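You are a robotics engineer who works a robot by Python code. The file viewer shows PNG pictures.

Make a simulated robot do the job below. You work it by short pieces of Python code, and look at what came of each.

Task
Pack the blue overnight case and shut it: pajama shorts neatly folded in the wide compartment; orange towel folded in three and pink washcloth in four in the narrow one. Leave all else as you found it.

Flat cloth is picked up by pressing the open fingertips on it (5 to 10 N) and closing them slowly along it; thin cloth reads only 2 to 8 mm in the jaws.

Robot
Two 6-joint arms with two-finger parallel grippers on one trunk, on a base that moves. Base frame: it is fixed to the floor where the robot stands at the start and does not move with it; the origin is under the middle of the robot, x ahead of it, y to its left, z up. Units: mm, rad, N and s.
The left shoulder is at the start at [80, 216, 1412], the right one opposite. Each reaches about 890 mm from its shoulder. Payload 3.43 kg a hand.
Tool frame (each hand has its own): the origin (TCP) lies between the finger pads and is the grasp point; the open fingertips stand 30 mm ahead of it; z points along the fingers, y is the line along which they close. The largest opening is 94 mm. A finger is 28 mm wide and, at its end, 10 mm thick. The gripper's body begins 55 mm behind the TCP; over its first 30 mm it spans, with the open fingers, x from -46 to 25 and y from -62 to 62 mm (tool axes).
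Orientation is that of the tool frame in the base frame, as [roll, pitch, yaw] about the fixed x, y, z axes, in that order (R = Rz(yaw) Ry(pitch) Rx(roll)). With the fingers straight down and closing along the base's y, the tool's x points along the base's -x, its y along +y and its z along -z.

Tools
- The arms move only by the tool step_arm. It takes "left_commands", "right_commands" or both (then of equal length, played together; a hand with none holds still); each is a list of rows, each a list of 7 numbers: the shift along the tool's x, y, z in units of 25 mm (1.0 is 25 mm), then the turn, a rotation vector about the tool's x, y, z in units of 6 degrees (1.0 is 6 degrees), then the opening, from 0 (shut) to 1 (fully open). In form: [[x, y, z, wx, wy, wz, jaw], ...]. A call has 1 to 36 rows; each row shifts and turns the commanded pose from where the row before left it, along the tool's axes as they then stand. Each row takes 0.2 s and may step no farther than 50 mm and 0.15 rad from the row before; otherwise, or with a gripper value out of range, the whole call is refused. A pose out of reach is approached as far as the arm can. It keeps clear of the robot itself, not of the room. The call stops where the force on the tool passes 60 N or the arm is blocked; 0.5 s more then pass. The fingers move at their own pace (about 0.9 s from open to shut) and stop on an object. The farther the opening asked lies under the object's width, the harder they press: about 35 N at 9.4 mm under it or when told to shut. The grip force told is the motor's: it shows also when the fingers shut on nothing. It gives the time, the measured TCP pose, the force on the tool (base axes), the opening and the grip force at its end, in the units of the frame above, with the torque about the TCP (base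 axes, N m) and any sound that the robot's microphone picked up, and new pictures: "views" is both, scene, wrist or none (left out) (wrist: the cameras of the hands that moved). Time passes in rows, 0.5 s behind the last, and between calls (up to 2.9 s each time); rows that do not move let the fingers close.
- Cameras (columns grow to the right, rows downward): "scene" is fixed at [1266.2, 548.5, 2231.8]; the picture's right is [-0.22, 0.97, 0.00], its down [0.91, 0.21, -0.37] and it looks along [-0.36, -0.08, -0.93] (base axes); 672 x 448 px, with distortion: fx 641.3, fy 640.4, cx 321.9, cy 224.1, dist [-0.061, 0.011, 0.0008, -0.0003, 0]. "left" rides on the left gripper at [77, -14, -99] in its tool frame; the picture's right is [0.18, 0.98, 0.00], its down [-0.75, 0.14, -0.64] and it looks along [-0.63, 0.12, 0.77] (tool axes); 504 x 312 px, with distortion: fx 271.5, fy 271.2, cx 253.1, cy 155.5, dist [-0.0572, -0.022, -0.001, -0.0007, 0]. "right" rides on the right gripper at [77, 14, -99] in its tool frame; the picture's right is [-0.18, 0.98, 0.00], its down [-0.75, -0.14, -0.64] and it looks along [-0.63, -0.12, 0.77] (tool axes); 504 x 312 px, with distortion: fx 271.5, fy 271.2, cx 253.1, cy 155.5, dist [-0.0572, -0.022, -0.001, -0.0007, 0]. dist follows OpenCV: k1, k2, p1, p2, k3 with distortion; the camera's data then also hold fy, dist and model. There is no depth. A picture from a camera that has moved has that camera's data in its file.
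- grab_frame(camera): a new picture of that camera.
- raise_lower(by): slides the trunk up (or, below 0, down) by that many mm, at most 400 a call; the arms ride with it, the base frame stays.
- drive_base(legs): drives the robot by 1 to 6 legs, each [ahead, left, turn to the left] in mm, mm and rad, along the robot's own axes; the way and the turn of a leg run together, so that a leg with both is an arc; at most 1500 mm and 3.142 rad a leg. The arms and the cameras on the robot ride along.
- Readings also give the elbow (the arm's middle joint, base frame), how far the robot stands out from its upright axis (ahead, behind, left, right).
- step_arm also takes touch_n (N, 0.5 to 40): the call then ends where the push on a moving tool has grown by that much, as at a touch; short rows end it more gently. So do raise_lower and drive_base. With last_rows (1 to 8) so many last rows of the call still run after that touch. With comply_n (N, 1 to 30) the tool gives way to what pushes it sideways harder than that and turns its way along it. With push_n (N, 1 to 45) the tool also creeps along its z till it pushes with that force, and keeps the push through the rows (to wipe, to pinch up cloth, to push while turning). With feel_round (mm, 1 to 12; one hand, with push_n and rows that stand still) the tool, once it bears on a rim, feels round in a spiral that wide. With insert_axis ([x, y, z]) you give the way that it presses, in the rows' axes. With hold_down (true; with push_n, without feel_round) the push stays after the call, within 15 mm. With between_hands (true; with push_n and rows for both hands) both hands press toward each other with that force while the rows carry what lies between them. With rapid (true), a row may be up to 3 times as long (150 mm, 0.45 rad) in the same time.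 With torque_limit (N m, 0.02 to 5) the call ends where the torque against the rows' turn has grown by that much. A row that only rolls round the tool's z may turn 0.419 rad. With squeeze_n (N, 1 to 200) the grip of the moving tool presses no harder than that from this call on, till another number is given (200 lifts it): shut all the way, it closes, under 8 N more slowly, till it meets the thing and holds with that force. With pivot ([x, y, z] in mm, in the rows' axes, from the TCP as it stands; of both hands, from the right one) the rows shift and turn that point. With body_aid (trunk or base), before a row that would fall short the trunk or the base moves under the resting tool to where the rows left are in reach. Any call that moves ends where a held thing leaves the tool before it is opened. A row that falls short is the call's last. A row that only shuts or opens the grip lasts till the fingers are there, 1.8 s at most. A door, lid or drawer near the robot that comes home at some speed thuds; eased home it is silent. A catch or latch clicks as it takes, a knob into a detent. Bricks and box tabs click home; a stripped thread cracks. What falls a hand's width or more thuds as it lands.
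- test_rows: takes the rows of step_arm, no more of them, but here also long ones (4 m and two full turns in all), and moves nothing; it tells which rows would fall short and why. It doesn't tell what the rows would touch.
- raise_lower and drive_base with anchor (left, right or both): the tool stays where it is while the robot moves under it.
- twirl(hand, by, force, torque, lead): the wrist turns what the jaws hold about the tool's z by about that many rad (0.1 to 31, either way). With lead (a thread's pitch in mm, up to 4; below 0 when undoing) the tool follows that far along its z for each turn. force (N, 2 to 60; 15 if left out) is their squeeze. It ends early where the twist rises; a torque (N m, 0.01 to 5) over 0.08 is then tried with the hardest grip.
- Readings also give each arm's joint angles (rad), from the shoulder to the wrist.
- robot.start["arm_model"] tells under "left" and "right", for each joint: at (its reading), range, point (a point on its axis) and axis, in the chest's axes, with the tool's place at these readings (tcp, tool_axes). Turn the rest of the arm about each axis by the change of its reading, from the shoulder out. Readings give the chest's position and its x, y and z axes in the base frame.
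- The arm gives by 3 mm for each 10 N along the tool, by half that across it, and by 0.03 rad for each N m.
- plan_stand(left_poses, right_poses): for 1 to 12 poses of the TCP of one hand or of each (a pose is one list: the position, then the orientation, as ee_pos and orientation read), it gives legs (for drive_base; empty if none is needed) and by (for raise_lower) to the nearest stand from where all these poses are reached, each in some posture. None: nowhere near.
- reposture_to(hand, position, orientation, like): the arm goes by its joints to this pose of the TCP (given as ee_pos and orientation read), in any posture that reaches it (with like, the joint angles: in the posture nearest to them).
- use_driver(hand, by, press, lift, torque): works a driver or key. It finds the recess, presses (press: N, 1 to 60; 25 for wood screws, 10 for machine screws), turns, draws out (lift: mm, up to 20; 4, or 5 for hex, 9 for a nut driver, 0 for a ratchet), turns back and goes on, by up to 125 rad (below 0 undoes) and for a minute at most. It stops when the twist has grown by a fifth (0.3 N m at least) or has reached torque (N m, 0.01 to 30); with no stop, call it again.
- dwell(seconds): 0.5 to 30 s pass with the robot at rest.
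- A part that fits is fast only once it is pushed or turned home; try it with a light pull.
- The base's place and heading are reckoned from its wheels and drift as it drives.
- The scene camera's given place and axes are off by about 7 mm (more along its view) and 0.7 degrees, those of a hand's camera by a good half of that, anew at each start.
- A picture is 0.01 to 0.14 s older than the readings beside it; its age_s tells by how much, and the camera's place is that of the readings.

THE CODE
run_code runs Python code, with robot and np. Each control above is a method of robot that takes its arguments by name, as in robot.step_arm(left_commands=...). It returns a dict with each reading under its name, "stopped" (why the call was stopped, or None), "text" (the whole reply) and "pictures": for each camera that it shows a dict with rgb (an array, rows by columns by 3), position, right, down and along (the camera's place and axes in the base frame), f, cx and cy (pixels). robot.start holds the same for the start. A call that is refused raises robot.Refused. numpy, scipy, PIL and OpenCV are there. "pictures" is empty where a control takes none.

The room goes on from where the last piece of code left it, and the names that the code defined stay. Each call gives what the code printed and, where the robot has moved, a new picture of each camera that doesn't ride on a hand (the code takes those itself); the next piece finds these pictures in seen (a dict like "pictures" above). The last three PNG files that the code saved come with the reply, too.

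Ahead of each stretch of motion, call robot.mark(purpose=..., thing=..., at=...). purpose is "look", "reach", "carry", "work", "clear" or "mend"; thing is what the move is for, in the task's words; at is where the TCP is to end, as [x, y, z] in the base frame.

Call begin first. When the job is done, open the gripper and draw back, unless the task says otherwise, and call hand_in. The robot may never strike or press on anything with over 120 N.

Request:
begin()

```text
The code runs in /workdir/runs/start0.
clock: 0.0
left_ee_pos: [553.6, 321.0, 993.3]
left_orientation: [-3.142, 0.002, -3.142]
left_wrist_force: [0.0, 0.0, 0.0]
left_torque: [0.0, 0.0, 0.0]
left_width: 94.0
left_grip_force: 0.1
left_joint angles: [0.202, 0.403, 0.0, 1.628, -0.007, -2.023, -0.204]
left_elbow: [253.0, 251.0, 1094.0]
right_ee_pos: [622.2, -197.7, 967.8]
right_orientation: [-3.14, -0.002, 3.142]
right_wrist_force: [0.0, 0.0, 0.0]
right_torque: [0.0, 0.0, 0.0]
right_width: 94.0
right_grip_force: 0.0
right_joint angles: [-0.017, 0.55, 0.0, 1.293, 0.007, -1.84, 0.017]
right_elbow: [301.0, -212.0, 1123.0]
trunk travel left (down, up): [-744.0, 96.0]
robot x, y, heading: [1.0, 0.4, -0.001]
stands out: [670.0, 330.0, 380.0, 300.0]
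chest position: [6.8, 11.1, 1414.2]
chest axes: [[1.0, 0.0, -0.0048], [0.0, 1.0, -0.0079], [0.0048, 0.0079, 1.0]]
at 0 s; pictures: scene
```

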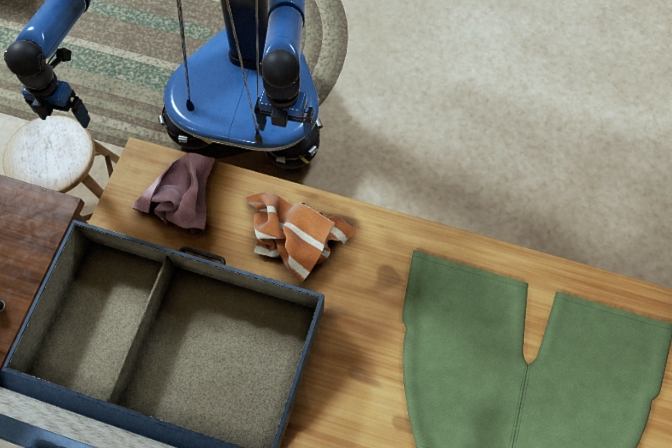

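```python
import numpy as np, cv2
from PIL import Image
print(robot.start.keys())
for k,v in robot.start.items():
    if k not in('pictures','text'): print(k, v)
P={}
for c in ['scene','left','right']:
    r=robot.grab_frame(camera=c)
    p=r['pictures'][c]; P[c]=p
    print(c,{k:v for k,v in p.items() if k!='rgb'})
    im=Image.fromarray(p['rgb']); im=im.resize((im.width*2,im.height*2),Image.LANCZOS); im.save(c+'.png')
```

```text
dict_keys(['stopped', 'text', 'clock', 'left_ee_pos', 'left_orientation', 'left_wrist_force', 'left_torque', 'left_width', 'left_grip_force', 'left_joint angles', 'left_elbow', 'right_ee_pos', 'right_orientation', 'right_wrist_force', 'right_torque', 'right_width', 'right_grip_force', 'right_joint angles', 'right_elbow', 'trunk travel left (down, up)', 'robot x, y, heading', 'stands out', 'chest position', 'chest axes', 'pictures', 'arm_model'])
stopped None
clock 0.0
left_ee_pos [553.6, 321.0, 993.3]
left_orientation [-3.142, 0.002, -3.142]
left_wrist_force [0.0, 0.0, 0.0]
left_torque [0.0, 0.0, 0.0]
left_width 94.0
left_grip_force 0.1
left_joint angles [0.202, 0.403, 0.0, 1.628, -0.007, -2.023, -0.204]
left_elbow [253.0, 251.0, 1094.0]
right_ee_pos [622.2, -197.7, 967.8]
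right_orientation [-3.14, -0.002, 3.142]
right_wrist_force [0.0, 0.0, 0.0]
right_torque [0.0, 0.0, 0.0]
right_width 94.0
right_grip_force 0.0
right_joint angles [-0.017, 0.55, 0.0, 1.293, 0.007, -1.84, 0.017]
right_elbow [301.0, -212.0, 1123.0]
trunk travel left (down, up) [-744.0, 96.0]
robot x, y, heading [1.0, 0.4, -0.001]
stands out [670.0, 330.0, 380.0, 300.0]
chest position [6.8, 11.1, 1414.2]
chest axes [[1.0, 0.0, -0.0048], [0.0, 1.0, -0.0079], [0.0048, 0.0079, 1.0]]
arm_model {'left': {'at': [0.20246, 0.40352, 0.0, 1.62787, -0.00698, -2.02336, -0.2049], 'range': [[-1.8675, 1.8675], [-1.15192, 2.16421], [0.0, 0.0], [0.03491, 2.56563], [-2.86234, 2.86234], [-2.00713, 2.00713], [-3.00197, 3.00197]], 'point': [[72.7, 203.7, 102.1], [73.2, 204.5, 0.2], [115.5, 213.9, -99.5], [247.5, 242.5, -317.5], [352.7, 264.0, -304.8], [541.7, 302.2, -207.6], [542.5, 303.3, -277.6]], 'axis': [[-0.0048, -0.0079, 1.0], [0.2012, -0.9795, -0.0067], [0.0, 0.0, 0.0], [0.2012, -0.9795, -0.0067], [-0.8754, -0.1767, -0.45], [0.2042, -0.9788, -0.0129], [-0.0112, -0.0156, 0.9998]], 'slides': [False, False, False, False, False, False, False], 'tcp': [544.0, 305.4, -412.6], 'tool_axes': [[-0.9999, -0.0007, -0.0113], [-0.0008, 0.9999, 0.0155], [0.0112, 0.0156, -0.9998]]}, 'right': {'at': [-0.01676, 0.54995, 0.0, 1.29259, 0.00698, -1.8387, 0.01815], 'range': [[-1.8675, 1.8675], [-1.15192, 2.16421], [0.0, 0.0], [0.03491, 2.56563], [-2.86234, 2.86234], [-2.00713, 2.00713], [-3.00197, 3.00197]], 'point': [[72.7, -227.5, 98.7], [73.2, -226.7, -3.2], [130.5, -225.0, -95.6], [295.6, -220.7, -291.7], [403.4, -218.9, -299.5], [611.1, -215.9, -240.5], [611.7, -214.8, -310.5]], 'axis': [[0.0048, 0.0079, -1.0], [0.0167, -0.9998, -0.0078], [0.0, 0.0, 0.0], [0.0167, -0.9998, -0.0078], [0.9618, 0.014, 0.2733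], [0.0186, -0.9997, -0.0145], [0.0086, 0.0147, -0.9999]], 'slides': [False, False, False, False, False, False, False], 'tcp': [612.9, -212.9, -445.5], 'tool_axes': [[-1.0, -0.0003, -0.0086], [-0.0004, 0.9999, 0.0147], [0.0086, 0.0147, -0.9999]]}}
scene {'position': array([1266.2,  548.5, 2231.8]), 'right': array([-0.2244,  0.9745,  0.    ]), 'down': array([ 0.9051,  0.2084, -0.3707]), 'along': array([-0.3612, -0.0832, -0.9288]), 'f': 641.3, 'cx': 321.9, 'cy': 224.1, 'fy': 640.4, 'dist': array([-0.061 ,  0.011 ,  0.0008, -0.0003,  0.    ]), 'model': 'radial', 'age_s': 0.028}
left {'position': array([ 476.3,  305.9, 1092.2]), 'right': array([-0.1826,  0.9832,  0.001 ]), 'down': array([0.7525, 0.1391, 0.6437]), 'along': array([ 0.6328,  0.1184, -0.7653]), 'f': 271.5, 'cx': 253.1, 'cy': 155.5, 'fy': 271.2, 'dist': array([-0.0572, -0.022 , -0.001 , -0.0007,  0.    ]), 'model': 'radial', 'age_s': 0.038}
right {'position': array([ 545.9, -183. , 1068.5]), 'right': array([1.858e-01, 9.826e-01, 6.000e-04]), 'down': array([ 0.7538, -0.1429,  0.6414]), 'along': array([ 0.6303, -0.1187, -0.7672]), 'f': 271.5, 'cx': 253.1, 'cy': 155.5, 'fy': 271.2, 'dist': array([-0.0572, -0.022 , -0.001 , -0.0007,  0.    ]), 'model': 'radial', 'age_s': 0.045}
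at 0 s; pictures: scene.png, left.png, right.png
```

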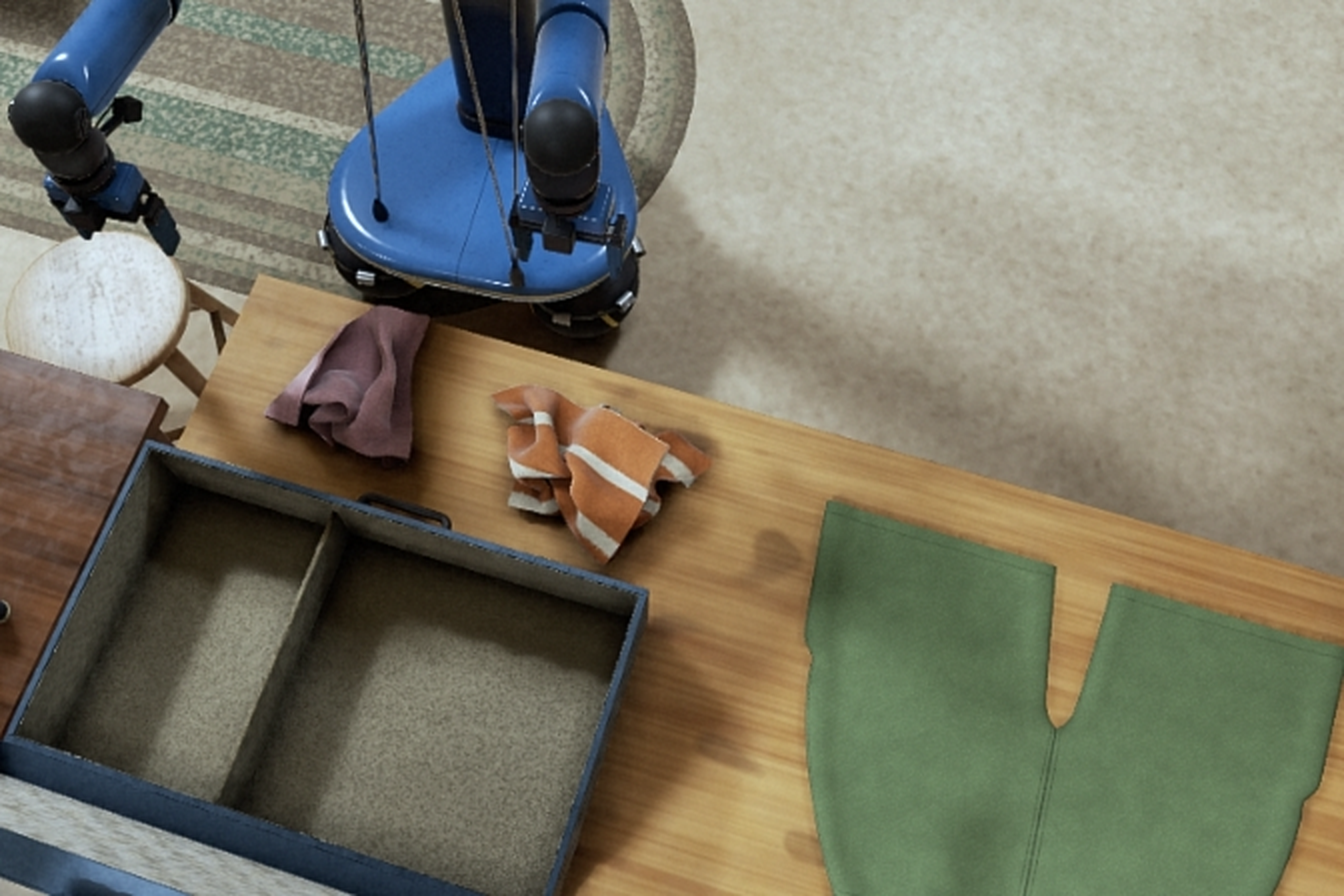

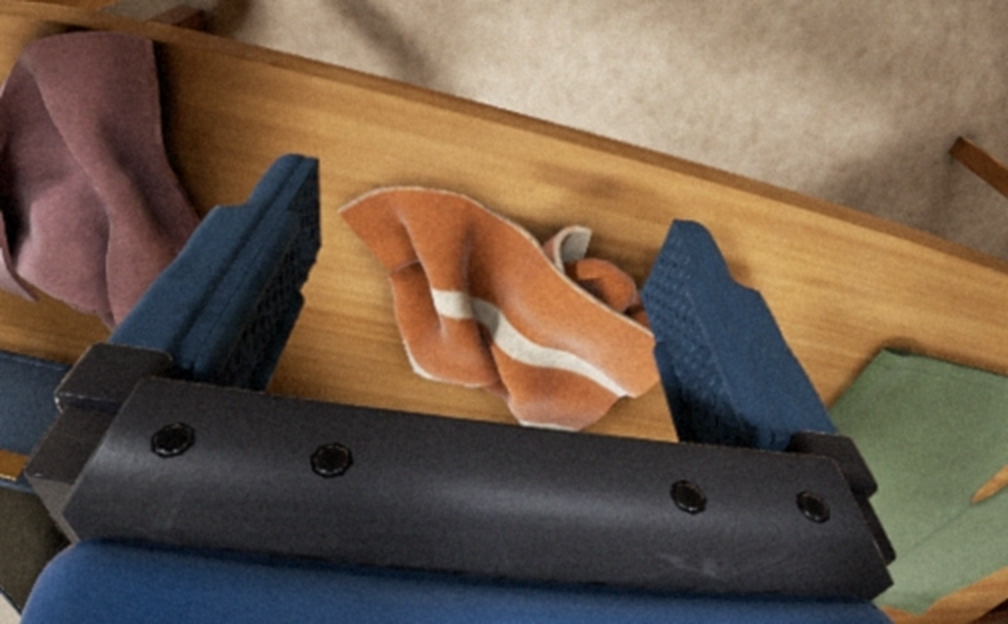

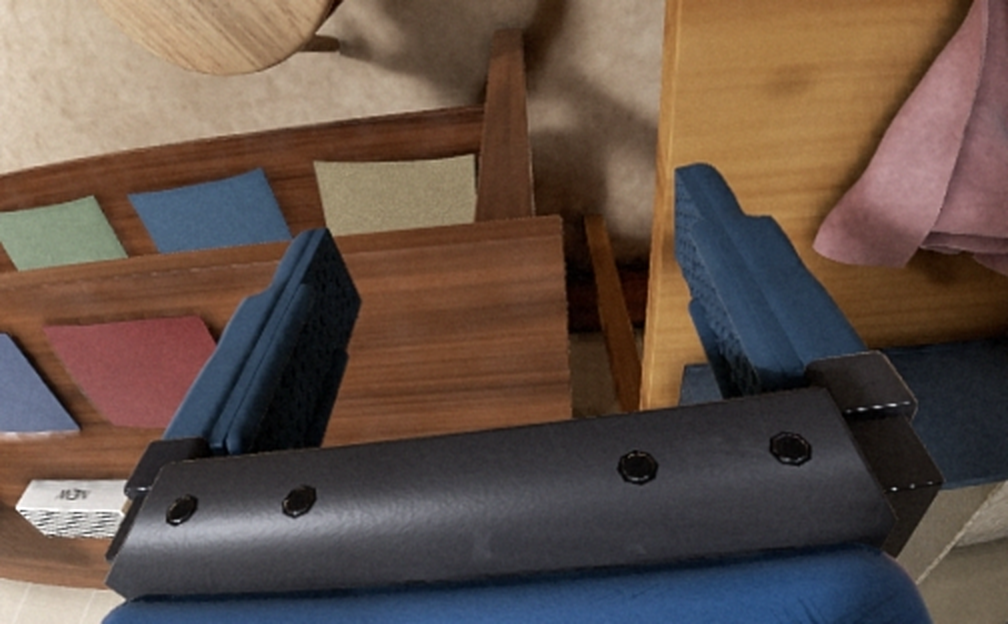

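```python
from scipy.spatial.transform import Rotation as Rot
def K(p): return np.array([[p['f'],0,p['cx']],[0,p['fy'],p['cy']],[0,0,1.]])
def ray(p,u,v):
    n=cv2.undistortPoints(np.array([[[u,v]]],float),K(p),np.array(p['dist']),criteria=None) if False else cv2.undistortPointsIter(np.array([[[u,v]]],float),K(p),np.array(p['dist'],float),None,None,(3,50,1e-9))
    x,y=n[0,0]
    d=x*np.array(p['right'])+y*np.array(p['down'])+np.array(p['along'])
    return np.array(p['position'],float),d/np.linalg.norm(d)
def onz(p,u,v,z):
    o,d=ray(p,u,v); return o+d*(z-o[2])/d[2]
def tri(*obs):
    A=np.zeros((3,3));b=np.zeros(3);rs=[]
    for p,u,v in obs:
        o,d=ray(p,u,v);M=np.eye(3)-np.outer(d,d);A+=M;b+=M@o;rs.append((o,M))
    X=np.linalg.solve(A,b)
    return X.round(1),[round(float(np.linalg.norm(M@(X-o))),1) for o,M in rs]
def proj(p,X):
    X=np.atleast_2d(np.array(X,float))
    R=np.array([p['right'],p['down'],p['along']],float)
    Xc=(X-np.array(p['position']))@R.T
    uv,_=cv2.projectPoints(Xc,np.zeros(3),np.zeros(3),K(p),np.array(p['dist'],float))
    return uv[:,0,:]
def crop(p,box,s,name):
    im=Image.fromarray(p['rgb']).crop(box); im=im.resize((im.width*s,im.height*s),Image.BICUBIC); im.save(name)
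np.set_printoptions(precision=1,suppress=True)
S,L,R=P['scene'],P['left'],P['right']
print('shorts corner',tri((S,414,250.3),(L,442,174.5)))
print('towel corner',tri((S,245.5,197.5),(L,169,105)))
print('wash corner',tri((S,132.5,207),(R,407,123)))
print('wash corner2',tri((S,215,158.5),(L,76,20)))
print('crotch',tri((S,529.5,364),(L,486,249)))
crop(S,(100,120,380,300),4,'a.png')
crop(S,(0,200,340,448),4,'b.png')
```

```text
shorts corner (array([715.2, 654. , 788.1]), [7.6, 7.6])
towel corner (array([673.4, 222.9, 775.1]), [6.1, 6.1])
wash corner (array([761.8, -36.5, 793.9]), [8.5, 8.5])
wash corner2 (array([582.6, 113.2, 765.1]), [5.2, 5.2])
crotch (array([924.9, 955.7, 779. ]), [4.2, 4.2])
at 0 s; pictures: a.png, b.png
```

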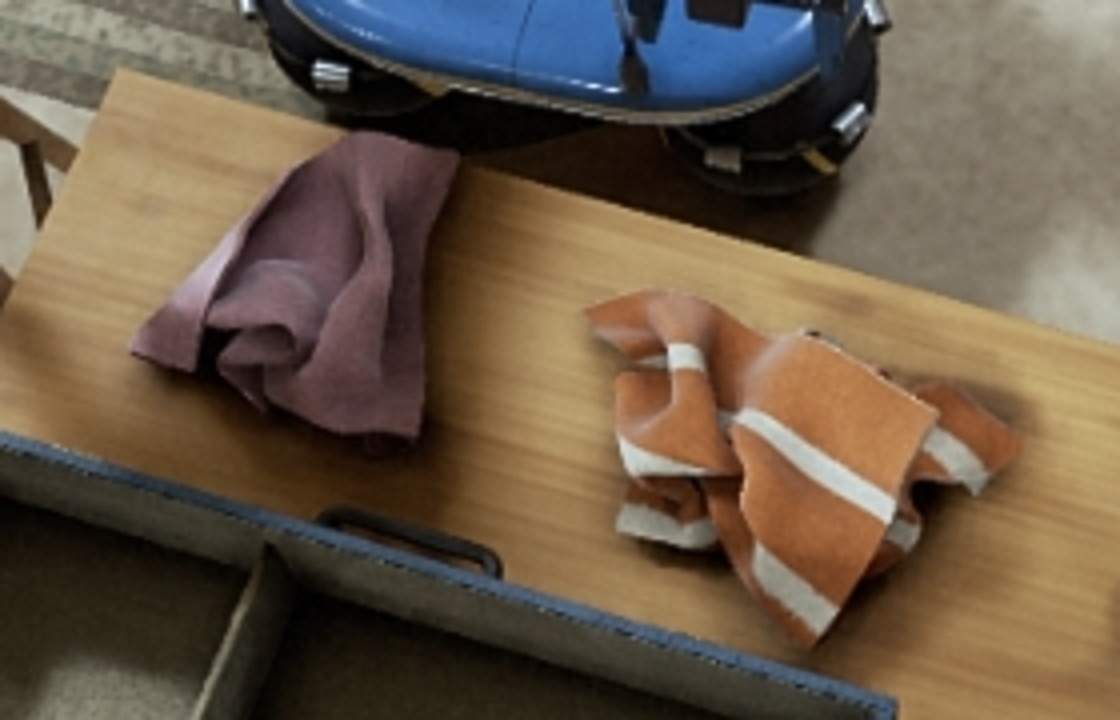

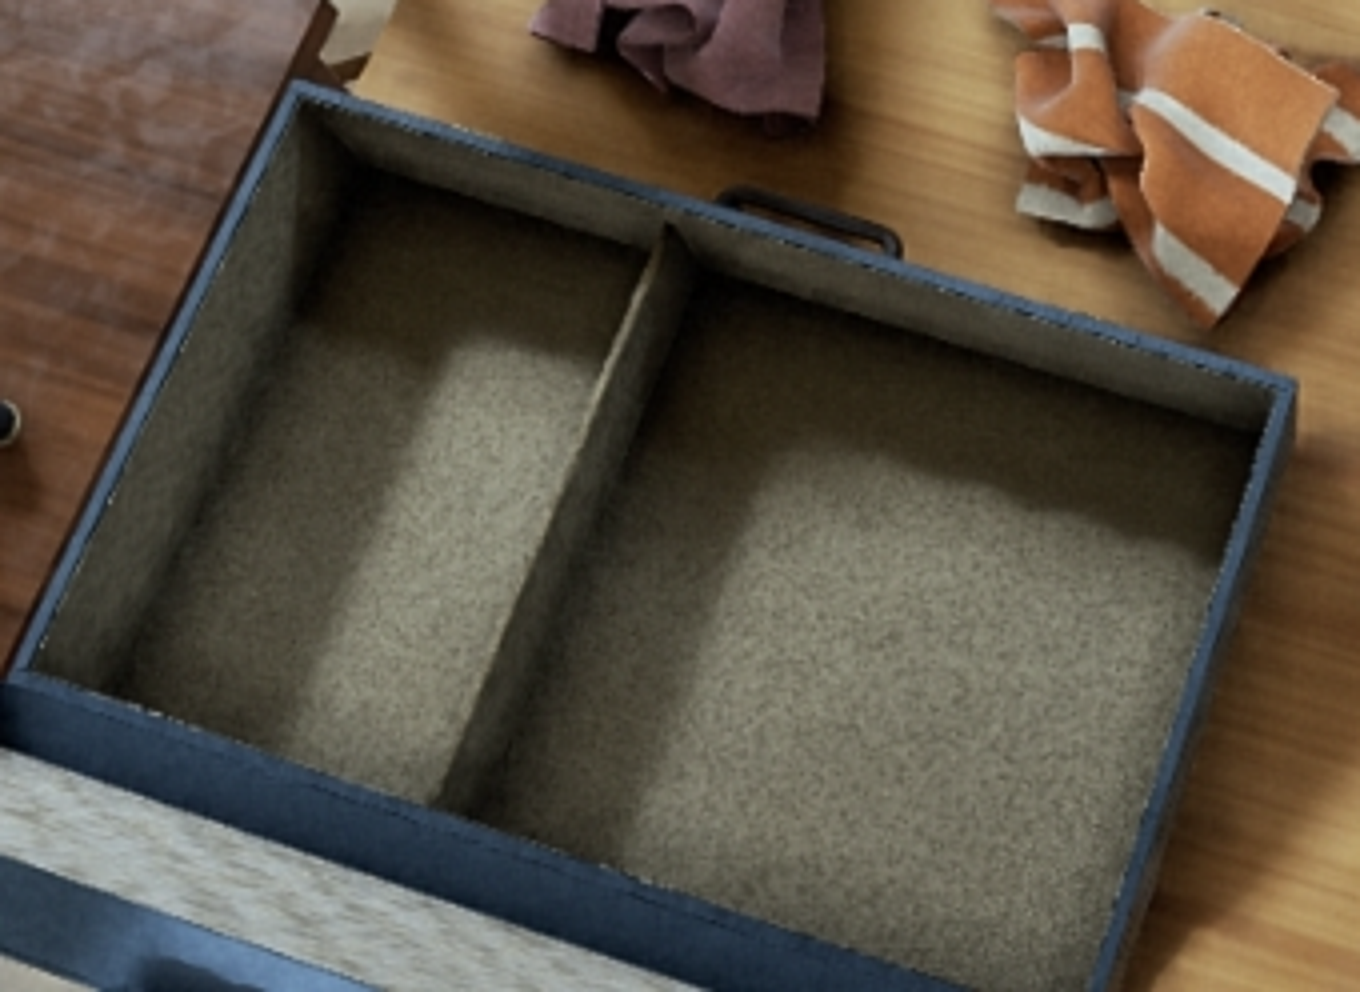

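```python
def topview(p,z,x0,x1,y0,y1,s=1.0,name=None,grid=50,marks=()):
    # picture: up = +x (ahead), left = +y
    H=int((x1-x0)*s);W=int((y1-y0)*s)
    xs=x1-(np.arange(H)+.5)/s; ys=y1-(np.arange(W)+.5)/s
    X=np.stack(np.broadcast_arrays(xs[:,None],ys[None,:],z),-1).reshape(-1,3).astype(float)
    R=np.array([p['right'],p['down'],p['along']],float)
    Xc=(X-np.array(p['position']))@R.T
    a=Xc[:,0]/Xc[:,2];b=Xc[:,1]/Xc[:,2];r2=a*a+b*b;k1,k2,p1,p2,k3=p['dist']
    f=1+k1*r2+k2*r2*r2
    u=(a*f+2*p1*a*b+p2*(r2+2*a*a))*p['f']+p['cx']; v=(b*f+p1*(r2+2*b*b)+2*p2*a*b)*p['fy']+p['cy']
    bad=(Xc[:,2]<1)|(r2>1.9); u[bad]=-9
    im=cv2.remap(p['rgb'],u.reshape(H,W).astype(np.float32),v.reshape(H,W).astype(np.float32),cv2.INTER_CUBIC).copy()
    if grid:
        ov=im.copy()
        for x in range(int(np.ceil(x0/grid))*grid,int(x1),grid):
            r=int((x1-x)*s); cv2.line(ov,(0,r),(W,r),(255,255,255),1)
        for y in range(int(np.ceil(y0/grid))*grid,int(y1),grid):
            c=int((y1-y)*s); cv2.line(ov,(c,0),(c,H),(255,255,255),1)
        im=cv2.addWeighted(im,.8,ov,.2,0)
        for x in range(int(np.ceil(x0/grid))*grid,int(x1),grid):
            cv2.putText(im,str(x),(2,int((x1-x)*s)-2),0,.4,(255,255,0),1)
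        for y in range(int(np.ceil(y0/grid))*grid,int(y1),grid):
            cv2.putText(im,str(y),(int((y1-y)*s)+1,H-4),0,.4,(255,255,0),1)
    for m in marks:
        cv2.circle(im,(int((y1-m[1])*s),int((x1-m[0])*s)),3,(0,255,255),-1)
    if name: Image.fromarray(im).save(name)
    return im
topview(S,765,450,1400,-300,1400,0.9,'a.png',100)
topview(L,765,450,1100,-100,1300,0.9,'b.png',100)
topview(R,765,450,1100,-500,400,0.9,'c.png',100)
for n,(u,v) in dict(tc=(129.5,137.5),te=(672,288),s1=(414,250.3),s2=(528,283),cr=(529.5,364),s3=(556.5,292),s4=(671,323)).items(): print(n,onz(S,u,v,765))
for z in (880,900,920):
  print(z,[onz(S,u,v,z) for u,v in [(74,220.5),(324.5,295),(1,369),(167,256),(278,448)]])
```

```text
tc [ 570.3 -129.3  765. ]
te [ 667.8 1277.2  765. ]
s1 [712.4 650.3 765. ]
s2 [733.  931.5 765. ]
cr [924.9 956.6 765. ]
s3 [ 740.1 1001.   765. ]
s4 [ 755.8 1277.4  765. ]
880 [array([ 859.3, -129. ,  880. ]), array([901.2, 470.2, 880. ]), array([1214.5, -159.9,  880. ]), array([892.9, 107.6, 880. ]), array([1231.6,  450.3,  880. ])]
900 [array([ 865.3, -119. ,  900. ]), array([906.6, 471.4, 900. ]), array([1215.3, -149.4,  900. ]), array([898.4, 114.1, 900. ]), array([1232.1,  451.7,  900. ])]
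920 [array([ 871.3, -108.9,  920. ]), array([912. , 472.5, 920. ]), array([1216. , -138.9,  920. ]), array([903.9, 120.6, 920. ]), array([1232.6,  453.2,  920. ])]
at 0 s; pictures: a.png, b.png, c.png
```

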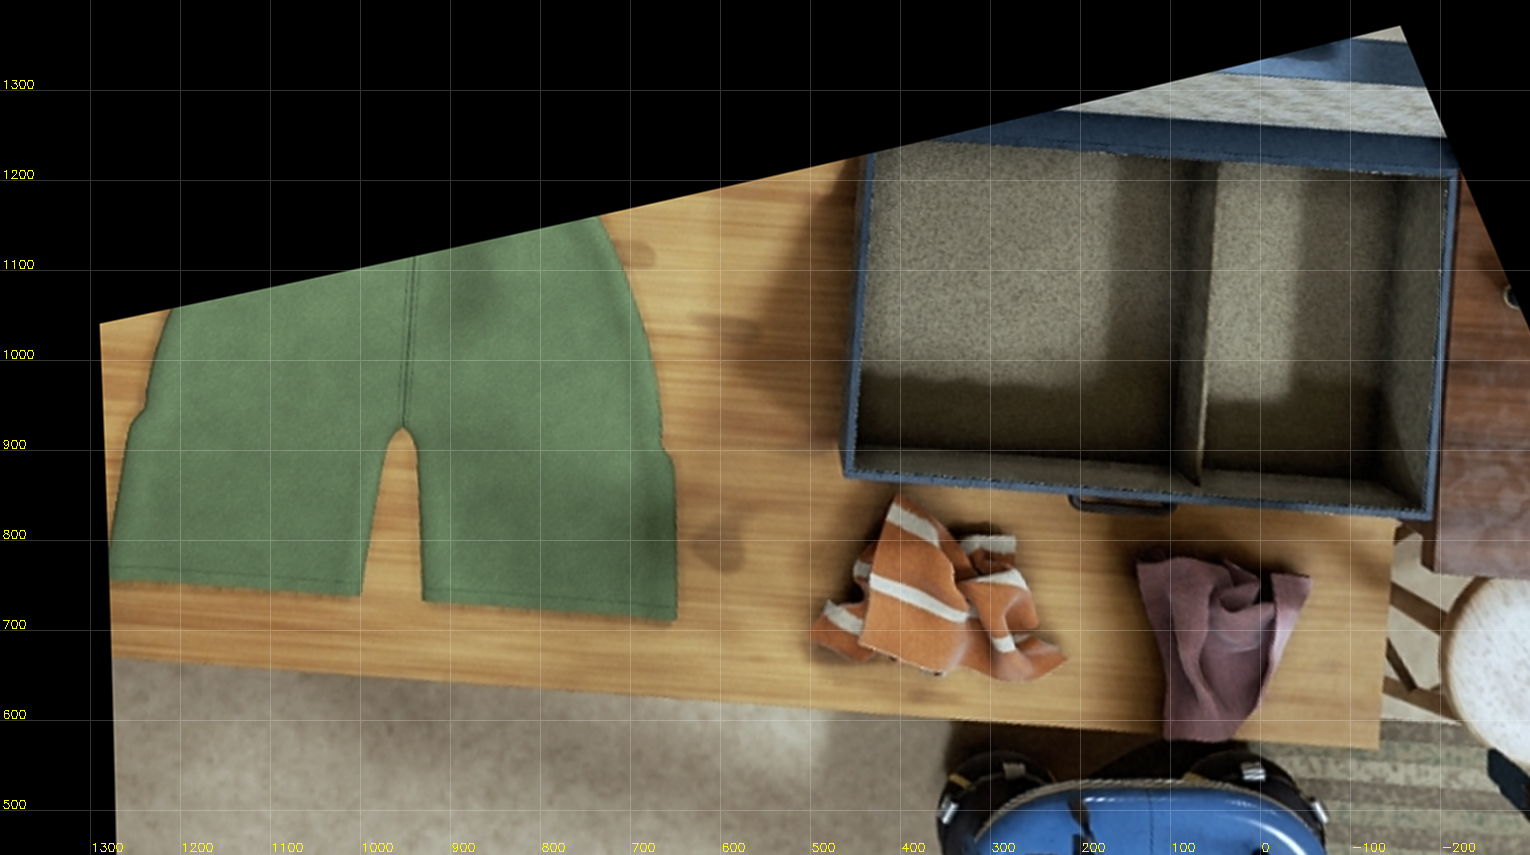

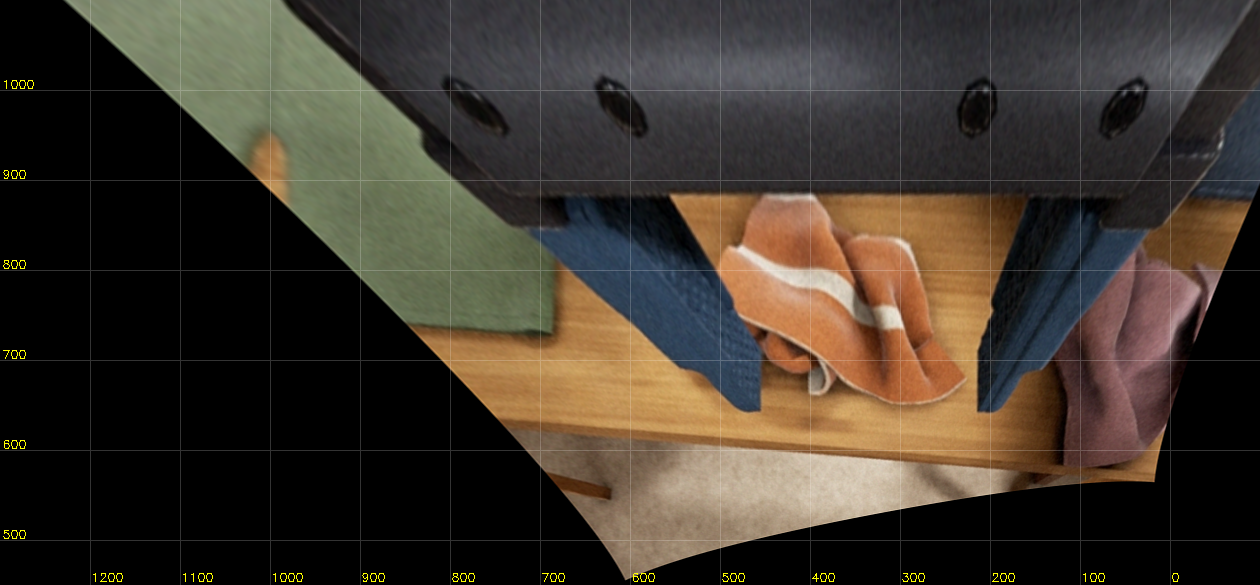

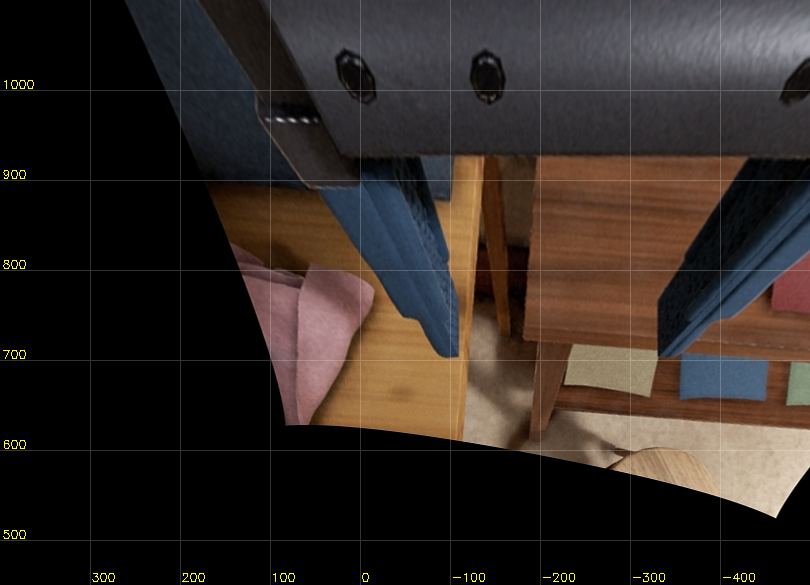

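```python
np.set_printoptions(precision=3,suppress=True)
for z in (150,200,250,300):
    print(z,[onz(S,u,v,z).round() for u,v in [(190,105),(258,137),(250,149),(245,66),(165,100),(318,105)]])
for x in (900,1000,1100,1200,1300):
    try:
        r=robot.plan_stand(left_poses=[[x,1130,800,np.pi,0,np.pi]],right_poses=[[x,750,800,np.pi,0,np.pi]])
        print(x,r['text'] if isinstance(r,dict) and 'text' in r else r)
    except Exception as e: print(x,e)
crop(S,(140,0,360,180),5,'a.png')
```

```text
150 [array([  94., -235.,  150.]), array([171.,  53., 150.]), array([226.,  38., 150.]), array([-124.,  -79.,  150.]), array([  93., -336.,  150.]), array([-14., 239., 150.])]
200 [array([ 122., -216.,  200.]), array([197.,  65., 200.]), array([251.,  50., 200.]), array([-91., -64., 200.]), array([ 122., -314.,  200.]), array([ 17., 246., 200.])]
250 [array([ 150., -198.,  250.]), array([223.,  77., 250.]), array([276.,  62., 250.]), array([-57., -49., 250.]), array([ 150., -293.,  250.]), array([ 48., 253., 250.])]
300 [array([ 178., -179.,  300.]), array([250.,  89., 300.]), array([301.,  75., 300.]), array([-24., -34., 300.]), array([ 178., -272.,  300.]), array([ 78., 261., 300.])]
900 legs: [[450.0, 750.0, 0.0]]
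by: -100.0
1000 legs: [[450.0, 750.0, 0.0]]
by: -200.0
1100 legs: [[525.0, 975.0, 0.0]]
by: -200.0
1200 legs: [[525.0, 1050.0, 0.0]]
by: -300.0
1300 legs: None
by: None
at 0 s; pictures: scene, a.png
```

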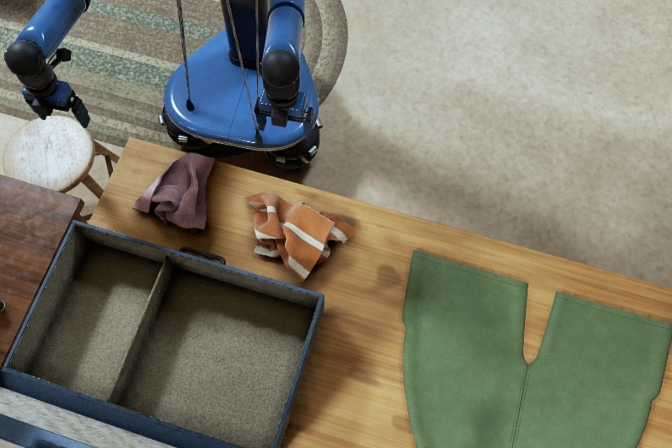

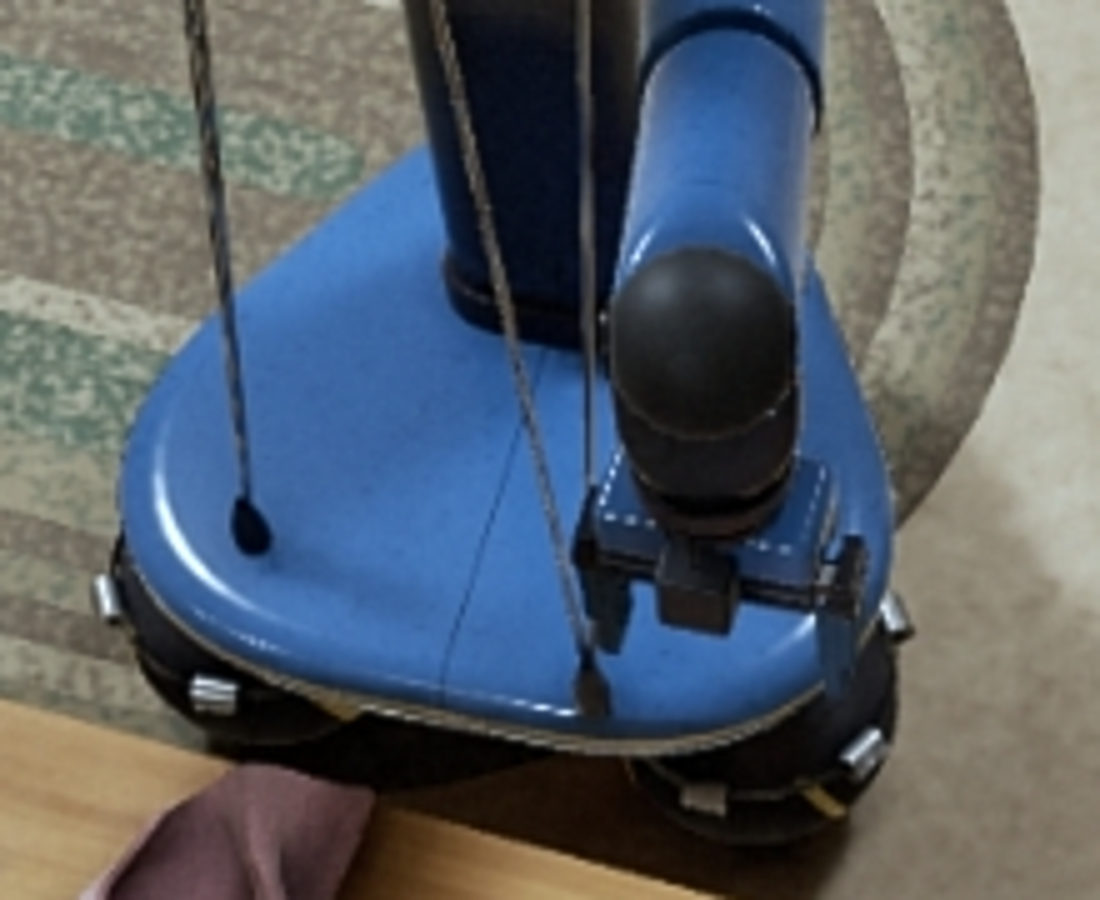

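```python
from scipy.optimize import least_squares
from scipy.spatial.transform import Slerp
from scipy.interpolate import CubicSpline, PchipInterpolator
AM=robot.start['arm_model']
ST={k:v for k,v in robot.start.items()}
def upd(r):
    for k,v in r.items():
        if k not in('pictures',): ST[k]=v
    return r
def fk(h,q):
    m=AM[h];Rm=np.eye(3);t=np.zeros(3);pts=[]
    for i in range(7):
        p=np.array(m['point'][i]);pts.append(Rm@p+t)
        if i==2: continue
        a=np.array(m['axis'][i]);a=a/np.linalg.norm(a)
        Ri=Rot.from_rotvec(a*(q[i]-m['at'][i])).as_matrix()
        t=Rm@(p-Ri@p)+t;Rm=Rm@Ri
    return Rm@np.array(m['tcp'])+t,Rm@np.array(m['tool_axes']).T,np.array(pts)
C0=np.array(robot.start['chest axes']).T; c0=np.array(robot.start['chest position'])
def Rz(a): return Rot.from_euler('z',a).as_matrix()
def chest(st): # st = x,y,heading,chest z
    return Rz(st[2])@np.array([c0[0],c0[1],0])+np.array([st[0],st[1],st[3]]),Rz(st[2])@C0
def ik(h,p,Rt,st,q0=None):
    c,C=chest(st);pl=C.T@(np.array(p)-c);Rl=C.T@Rt
    idx=[0,1,3,4,5,6];rg=np.array(AM[h]['range'])[idx]
    if q0 is None:
        q0=np.array(AM[h]['at']);q0[5]=-1.7
    def f(x):
        q=np.zeros(7);q[idx]=x;a,b,_=fk(h,q)
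        return np.r_[a-pl,200*Rot.from_matrix(b.T@Rl).as_rotvec()]
    s=least_squares(f,np.clip(np.array(q0)[idx],rg[:,0]+1e-3,rg[:,1]-1e-3),bounds=(rg[:,0],rg[:,1]))
    q=np.zeros(7);q[idx]=s.x;a,b,pts=fk(h,q)
    return q,float(np.linalg.norm(s.fun)),np.vstack([pts,a])@C.T+c
def down(yaw=0,pitch=0,roll=0):
    # fingers down; yaw (deg) about z; pitch>0: fingers lean ahead (away from camera side); roll>0: fingers lean to the hand's left
    return Rz(np.radians(yaw))@Rot.from_euler('y',-np.radians(pitch)).as_matrix()@Rot.from_euler('x',np.radians(roll)).as_matrix()@np.diag([-1.,1,-1])
def cur(h): return np.array(ST[h+'_ee_pos'],float),Rot.from_euler('xyz',ST[h+'_orientation']).as_matrix()
def stand(): 
    x,y,a=ST['robot x, y, heading'];return [x,y,a,ST['chest position'][2]]
def segd(a,b,c,d):
    t=np.linspace(0,1,15)[:,None];A=a+(b-a)*t;B=c+(d-c)*t
    return np.linalg.norm(A[:,None]-B[None],axis=2).min()
def armd(pa,pb):
    sg=[(1,3),(3,5),(5,7)]
    return min(segd(pa[i],pa[j],pb[k],pb[l]) for i,j in sg for k,l in sg)
def chk(st,Lp=None,Rp=None):
    out={}
    for h,pp in(('left',Lp),('right',Rp)):
        if pp is None: continue
        q,e,pts=ik(h,pp[0],pp[1],st);out[h]=pts
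        print('  ',h,'err %.1f'%e,q.round(2),'elbow',pts[3].round())
    if len(out)==2: print('   gap %.0f'%armd(out['left'],out['right']))
print(ik('left',*cur('left'),stand())[:2])
A=np.array([770,1262,805.]);B=np.array([1190,1150,805.]);A2=np.array([728,665,815.]);B2=np.array([1163,745,815.])
for zc in(1200,1260,1320):
    print(zc)
    chk([490,1000,np.radians(30),zc],(A,down(-4)),(B,down(-4)))
    chk([440,560,np.radians(35),zc],(A2,down(-4)),(B2,down(-4)))
```

```text
(array([ 0.22 ,  0.416,  0.   ,  1.596, -0.   , -2.007, -0.219]), 0.6730933847324926)
1200
   left err 40.8 [-0.41 -0.09  0.    2.27 -0.   -2.01 -0.18] elbow [ 455. 1227.  834.]
   right err 0.0 [ 0.01  0.79  0.    1.02 -0.   -1.81  0.59] elbow [914. 994. 970.]
   gap 317
   left err 44.3 [-0.94  0.04  0.    2.15 -0.   -2.01  0.26] elbow [431. 766. 838.]
   right err 0.0 [ 0.08  0.87  0.    0.9  -0.   -1.77  0.6 ] elbow [889. 583. 994.]
   gap 191
1260
   left err 8.3 [-0.41 -0.06  0.    2.11 -0.   -2.01 -0.18] elbow [ 465. 1228.  894.]
   right err 0.0 [ 0.01  0.78  0.    0.85 -0.   -1.63  0.59] elbow [ 912.  993. 1028.]
   gap 308
   left err 11.4 [-0.94  0.06  0.    1.99 -0.   -2.01  0.26] elbow [437. 764. 899.]
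   right err 0.0 [ 0.08  0.88  0.    0.7  -0.   -1.58  0.6 ] elbow [ 890.  583. 1055.]
   gap 184
1320
   left err 0.0 [-0.41 -0.09  0.    1.95 -0.   -1.86 -0.18] elbow [ 457. 1227.  954.]
   right err 0.0 [ 0.01  0.85  0.    0.53 -0.   -1.38  0.59] elbow [ 925. 1000. 1107.]
   gap 319
   left err 0.0 [-0.94  0.04  0.    1.84 -0.   -1.88  0.26] elbow [431. 766. 958.]
   right err 3.1 [ 0.08  1.02  0.    0.22 -0.   -1.23  0.6 ] elbow [ 912.  596. 1160.]
   gap 236
at 0 s; pictures: none, as the robot has not moved
```

```python
JAW={'left':1.0,'right':1.0}
CMD={}
def torows(p,Rm,seq):
    rows=[]
    for (pn,Rn,j) in seq:
        rows.append([float(x) for x in np.r_[Rm.T@(pn-p)/25,Rot.from_matrix(Rm.T@Rn).as_rotvec()/np.radians(6),np.clip(j,0,1)]]);p,Rm=pn,Rn
    return rows
def plan(Lw=None,Rw=None,v=40,w=0.12,ease=True,hold=0,n=None,lin=False):
    W={}
    for h,ws in(('left',Lw),('right',Rw)):
        if ws is None: continue
        p,Rm=cur(h);l=[(p,Rm,JAW[h])]
        for x in ws:
            l.append((np.array(x[0],float) if x[0] is not None else l[-1][0],x[1] if len(x)>1 and x[1] is not None else l[-1][1],x[2] if len(x)>2 and x[2] is not None else l[-1][2]))
        W[h]=l
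    m=len(next(iter(W.values())))
    d=[max(max(np.linalg.norm(l[i+1][0]-l[i][0])/v,Rot.from_matrix(l[i][1].T@l[i+1][1]).magnitude()/w,abs(l[i+1][2]-l[i][2])/0.3,1e-3) for l in W.values()) for i in range(m-1)]
    T=np.r_[0,np.cumsum(d)]
    N=n or int(np.ceil(T[-1]))+(2 if ease else 0)
    while True:
        sp=np.ones(N)
        if ease and N>=4: sp[0]=sp[-1]=.4;sp[1]=sp[-2]=.75
        t=np.minimum(np.cumsum(sp)/sp.sum()*T[-1],T[-1])
        out={};seqs={};ok=True
        for h,l in W.items():
            Ps=np.array([x[0] for x in l])
            ps=np.stack([np.interp(t,T,Ps[:,k]) for k in range(3)],1) if (lin or m==2) else PchipInterpolator(T,Ps)(t)
            Rs=Slerp(T,Rot.from_matrix([x[1] for x in l]))(t).as_matrix()
            js=np.interp(t,T,[x[2] for x in l])
            seq=list(zip(ps,Rs,js));seq+= [seq[-1]]*hold
            rows=torows(l[0][0],l[0][1],seq);a=np.array(rows)
            if np.linalg.norm(a[:,:3],axis=1).max()>1.97 or np.linalg.norm(a[:,3:6],axis=1).max()>1.41: ok=False
            out[h+'_commands']=rows;seqs[h]=seq
        if ok: break
        N+=1
    plan.seqs=seqs
    return out
def show(r):
    s=''
    for h in('left','right'):
        s+=f"{h}: {r.get(h+'_ee_pos')} o{r.get(h+'_orientation')} F{r.get(h+'_wrist_force')} w{r.get(h+'_width')} g{r.get(h+'_grip_force')}\n"
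    print(s+f"stand {r.get('robot x, y, heading')} chest z {r['chest position'][2]} t {r['clock']} stopped: {r['stopped']}")
    keys=[k for k in r if k not in('text',)]
    for line in r['text'].split('\n'):
        if line.split(':')[0] not in keys or line.split(':')[0] not in robot.start: print('  |',line)
def test(c):
    r=robot.test_rows(**c);print('TEST',len(next(iter(c.values()))),'rows:',r['text'] if isinstance(r,dict) else r)
def run(c,**kw):
    r=upd(robot.step_arm(**c,**kw))
    for h in('left','right'):
        if h+'_commands' in c: JAW[h]=c[h+'_commands'][-1][6]
    show(r);return r
def go(Lw=None,Rw=None,v=40,w=0.12,ease=True,hold=0,n=None,lin=False,**kw):
    return run(plan(Lw,Rw,v,w,ease,hold,n,lin),**kw)
def legto(x,y,a,frm=None):
    # straight chord as the robot's arc leg
    x0,y0,a0=frm or stand()[:3];d=Rz(-a0)[:2,:2]@np.array([x-x0,y-y0]);th=a-a0
    if abs(th)>1e-4:
        V=np.array([[np.sin(th),-(1-np.cos(th))],[1-np.cos(th),np.sin(th)]])/th;d=np.linalg.solve(V,d)
    return [float(d[0]),float(d[1]),float(th)]
def drive(*tg,**kw):
    legs=[];f=stand()[:3]
    for t in tg:
        t=[t[0],t[1],np.radians(t[2])];legs.append(legto(*t,frm=f));f=t
    r=upd(robot.drive_base(legs=legs,**kw));show(r);return r
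def lift(by,**kw):
    r=upd(robot.raise_lower(by=float(by),**kw));show(r);return r
def grab(c,save=None,s=2):
    p=robot.grab_frame(camera=c)['pictures'][c]
    if save:
        im=Image.fromarray(p['rgb']);im.resize((im.width*s,im.height*s),Image.LANCZOS).save(save)
    return p
def mark(pu,th,at): robot.mark(purpose=pu,thing=th,at=[float(x) for x in at])
c=plan([([400,130,1085],down(-20,10),.65)],[([590,-200,1085],down(-20,12),.65)])
test(c)
mark('reach','pajama shorts',[770,1262,810])
run(c)
drive((270,880,15))
L1=grab('left','a.png');R1=grab('right','b.png')
```

```text
TEST 9 rows: left hand would fall short: row 1, 2, 3, 4, 5, 6, 7, 8, 9 (row 1: joint 5 at its end (1 is at the shoulder); short by 12.0 mm and 0.017 rad; no clear posture reaches the last pose from here; it does with the base -212.0 mm ahead and 212.0 to the left; it does with the tool turned by [-0.087, -0.244, 0.0] rad about the base axes; with body_aid the robot looks for a place from which the rows are in reach)
right hand would fall short: row 7, 8 (row 7: joint 5 at its end (1 is at the shoulder); short by 14.0 mm and 0.035 rad; the last pose is in reach with the trunk moved by 50.0 mm; with body_aid the robot looks for a place from which the rows are in reach)
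left: [550.7, 317.1, 993.6] o[-3.142, 0.01, 3.135] F[1.5, 0.5, 0.2] w94.0 g0.0
right: [619.2, -198.6, 974.0] o[-3.14, 0.007, 3.124] F[0.6, -1.3, -0.1] w94.0 g0.1
stand [1.0, 0.4, -0.001] chest z 1414.2 t 1.5 stopped: None
  | left hand out of reach, approached as far as the arm can: row 1 (row 1: joint 5 at its end (1 is at the shoulder); short by 12.0 mm and 0.017 rad)
  | left joints allow a turn about the tool's z of: [2.793, -3.142]
  | right joints allow a turn about the tool's z of: [2.967, -2.967]
left: [719.6, 1344.2, 993.1] o[3.14, 0.01, -2.876] F[0.8, 0.3, -0.4] w94.0 g0.1
right: [924.3, 865.6, 973.2] o[3.142, 0.012, -2.887] F[-0.3, -1.3, -1.1] w94.0 g0.0
stand [279.3, 895.5, 0.271] chest z 1412.2 t 6.6 stopped: None
at 7 s; pictures: scene, a.png, b.png
```

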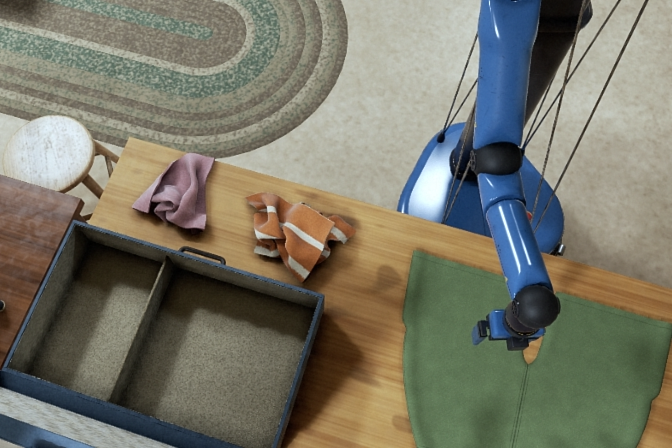

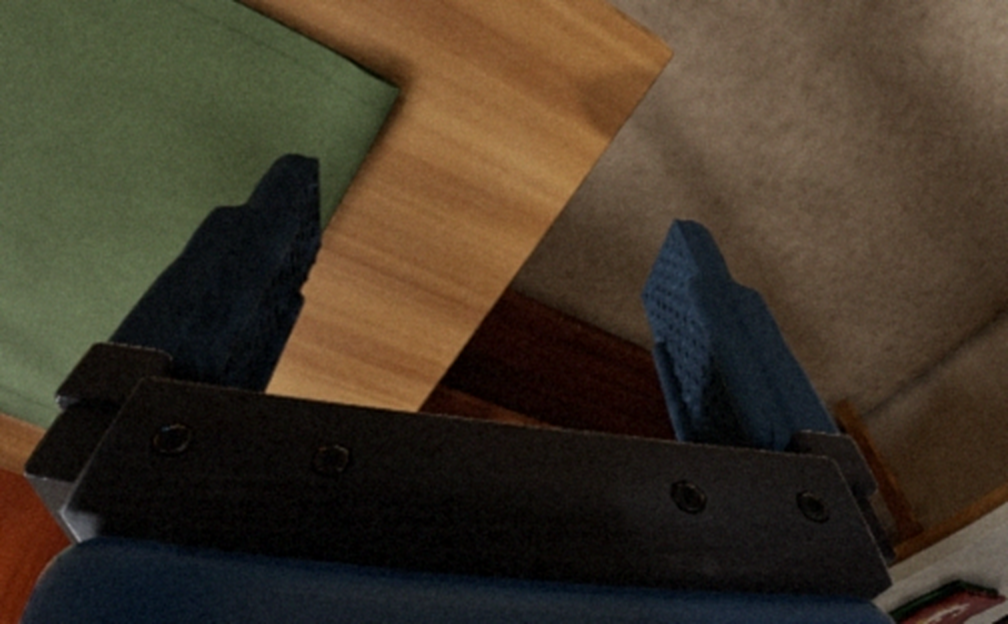

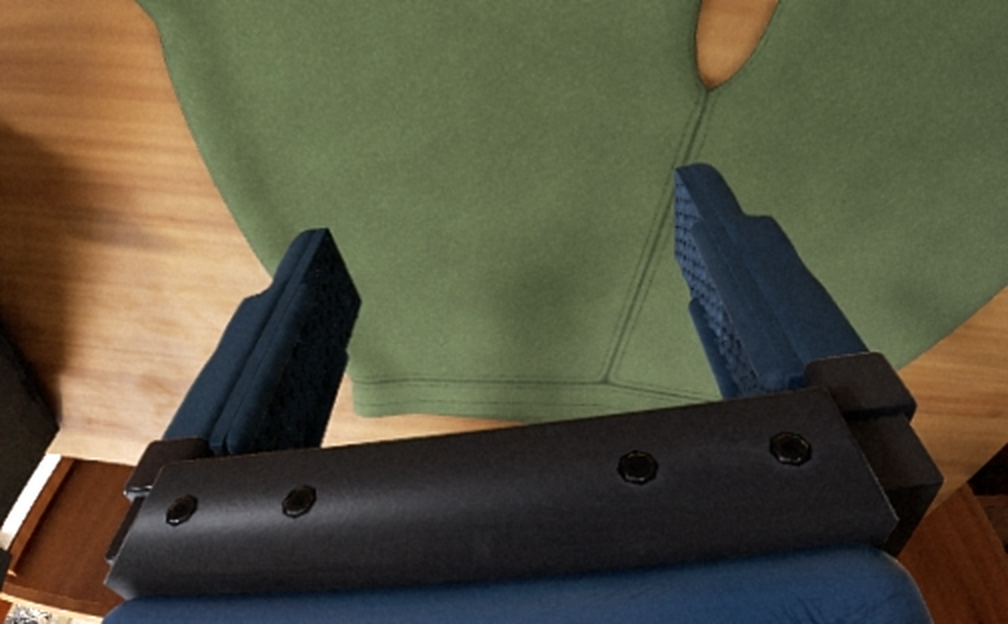

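```python
S1=seen['scene']
print('crotch',tri((S,529.5,364),(R1,354,45),(L,486,249)))
print('crotch',tri((S,529.5,364),(R1,354,45)))
print('hemL',tri((S,671.5,323),(L1,200,44)))
for z in (765,775,785):
    print(z,'crotch',onz(S,529.5,364,z),onz(R1,354,45,z),'hemL',onz(S,671.5,323,z),onz(L1,200,44,z),'waistR',onz(R1,177,207,z),'tabcorner',onz(L1,336,26,z),'seam',onz(R1,304,191,z))
topview(R1,775,650,1500,400,1500,1.0,'a.png',100)
topview(L1,775,600,1500,700,1700,1.0,'b.png',100)
crop(S1,(380,0,672,300),4,'c.png')
```

```text
crotch (array([928.7, 963.7, 779.8]), [10.9, 11.6, 3.5])
crotch (array([929.6, 957.9, 797.2]), [10.2, 10.2])
hemL (array([ 762.2, 1289.2,  765.9]), [12.4, 12.4])
765 crotch [924.933 956.552 765.   ] [938.215 981.336 765.   ] hemL [ 755.489 1278.59   765.   ] [ 770.601 1298.908  765.   ] waistR [1240.016  750.81   765.   ] tabcorner [ 683.562 1431.605  765.   ] seam [1182.863  970.452  765.   ]
775 crotch [927.26 953.77 775.  ] [935.199 977.388 775.   ] hemL [ 758.97  1273.613  775.   ] [ 766.847 1299.218  775.   ] waistR [1227.195  754.351  775.   ] tabcorner [ 682.476 1427.847  775.   ] seam [1171.9    966.857  775.   ]
785 crotch [929.586 950.988 785.   ] [932.184 973.439 785.   ] hemL [ 762.452 1268.635  785.   ] [ 763.093 1299.527  785.   ] waistR [1214.375  757.892  785.   ] tabcorner [ 681.389 1424.09   785.   ] seam [1160.936  963.262  785.   ]
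at 7 s; pictures: a.png, b.png, c.png
```

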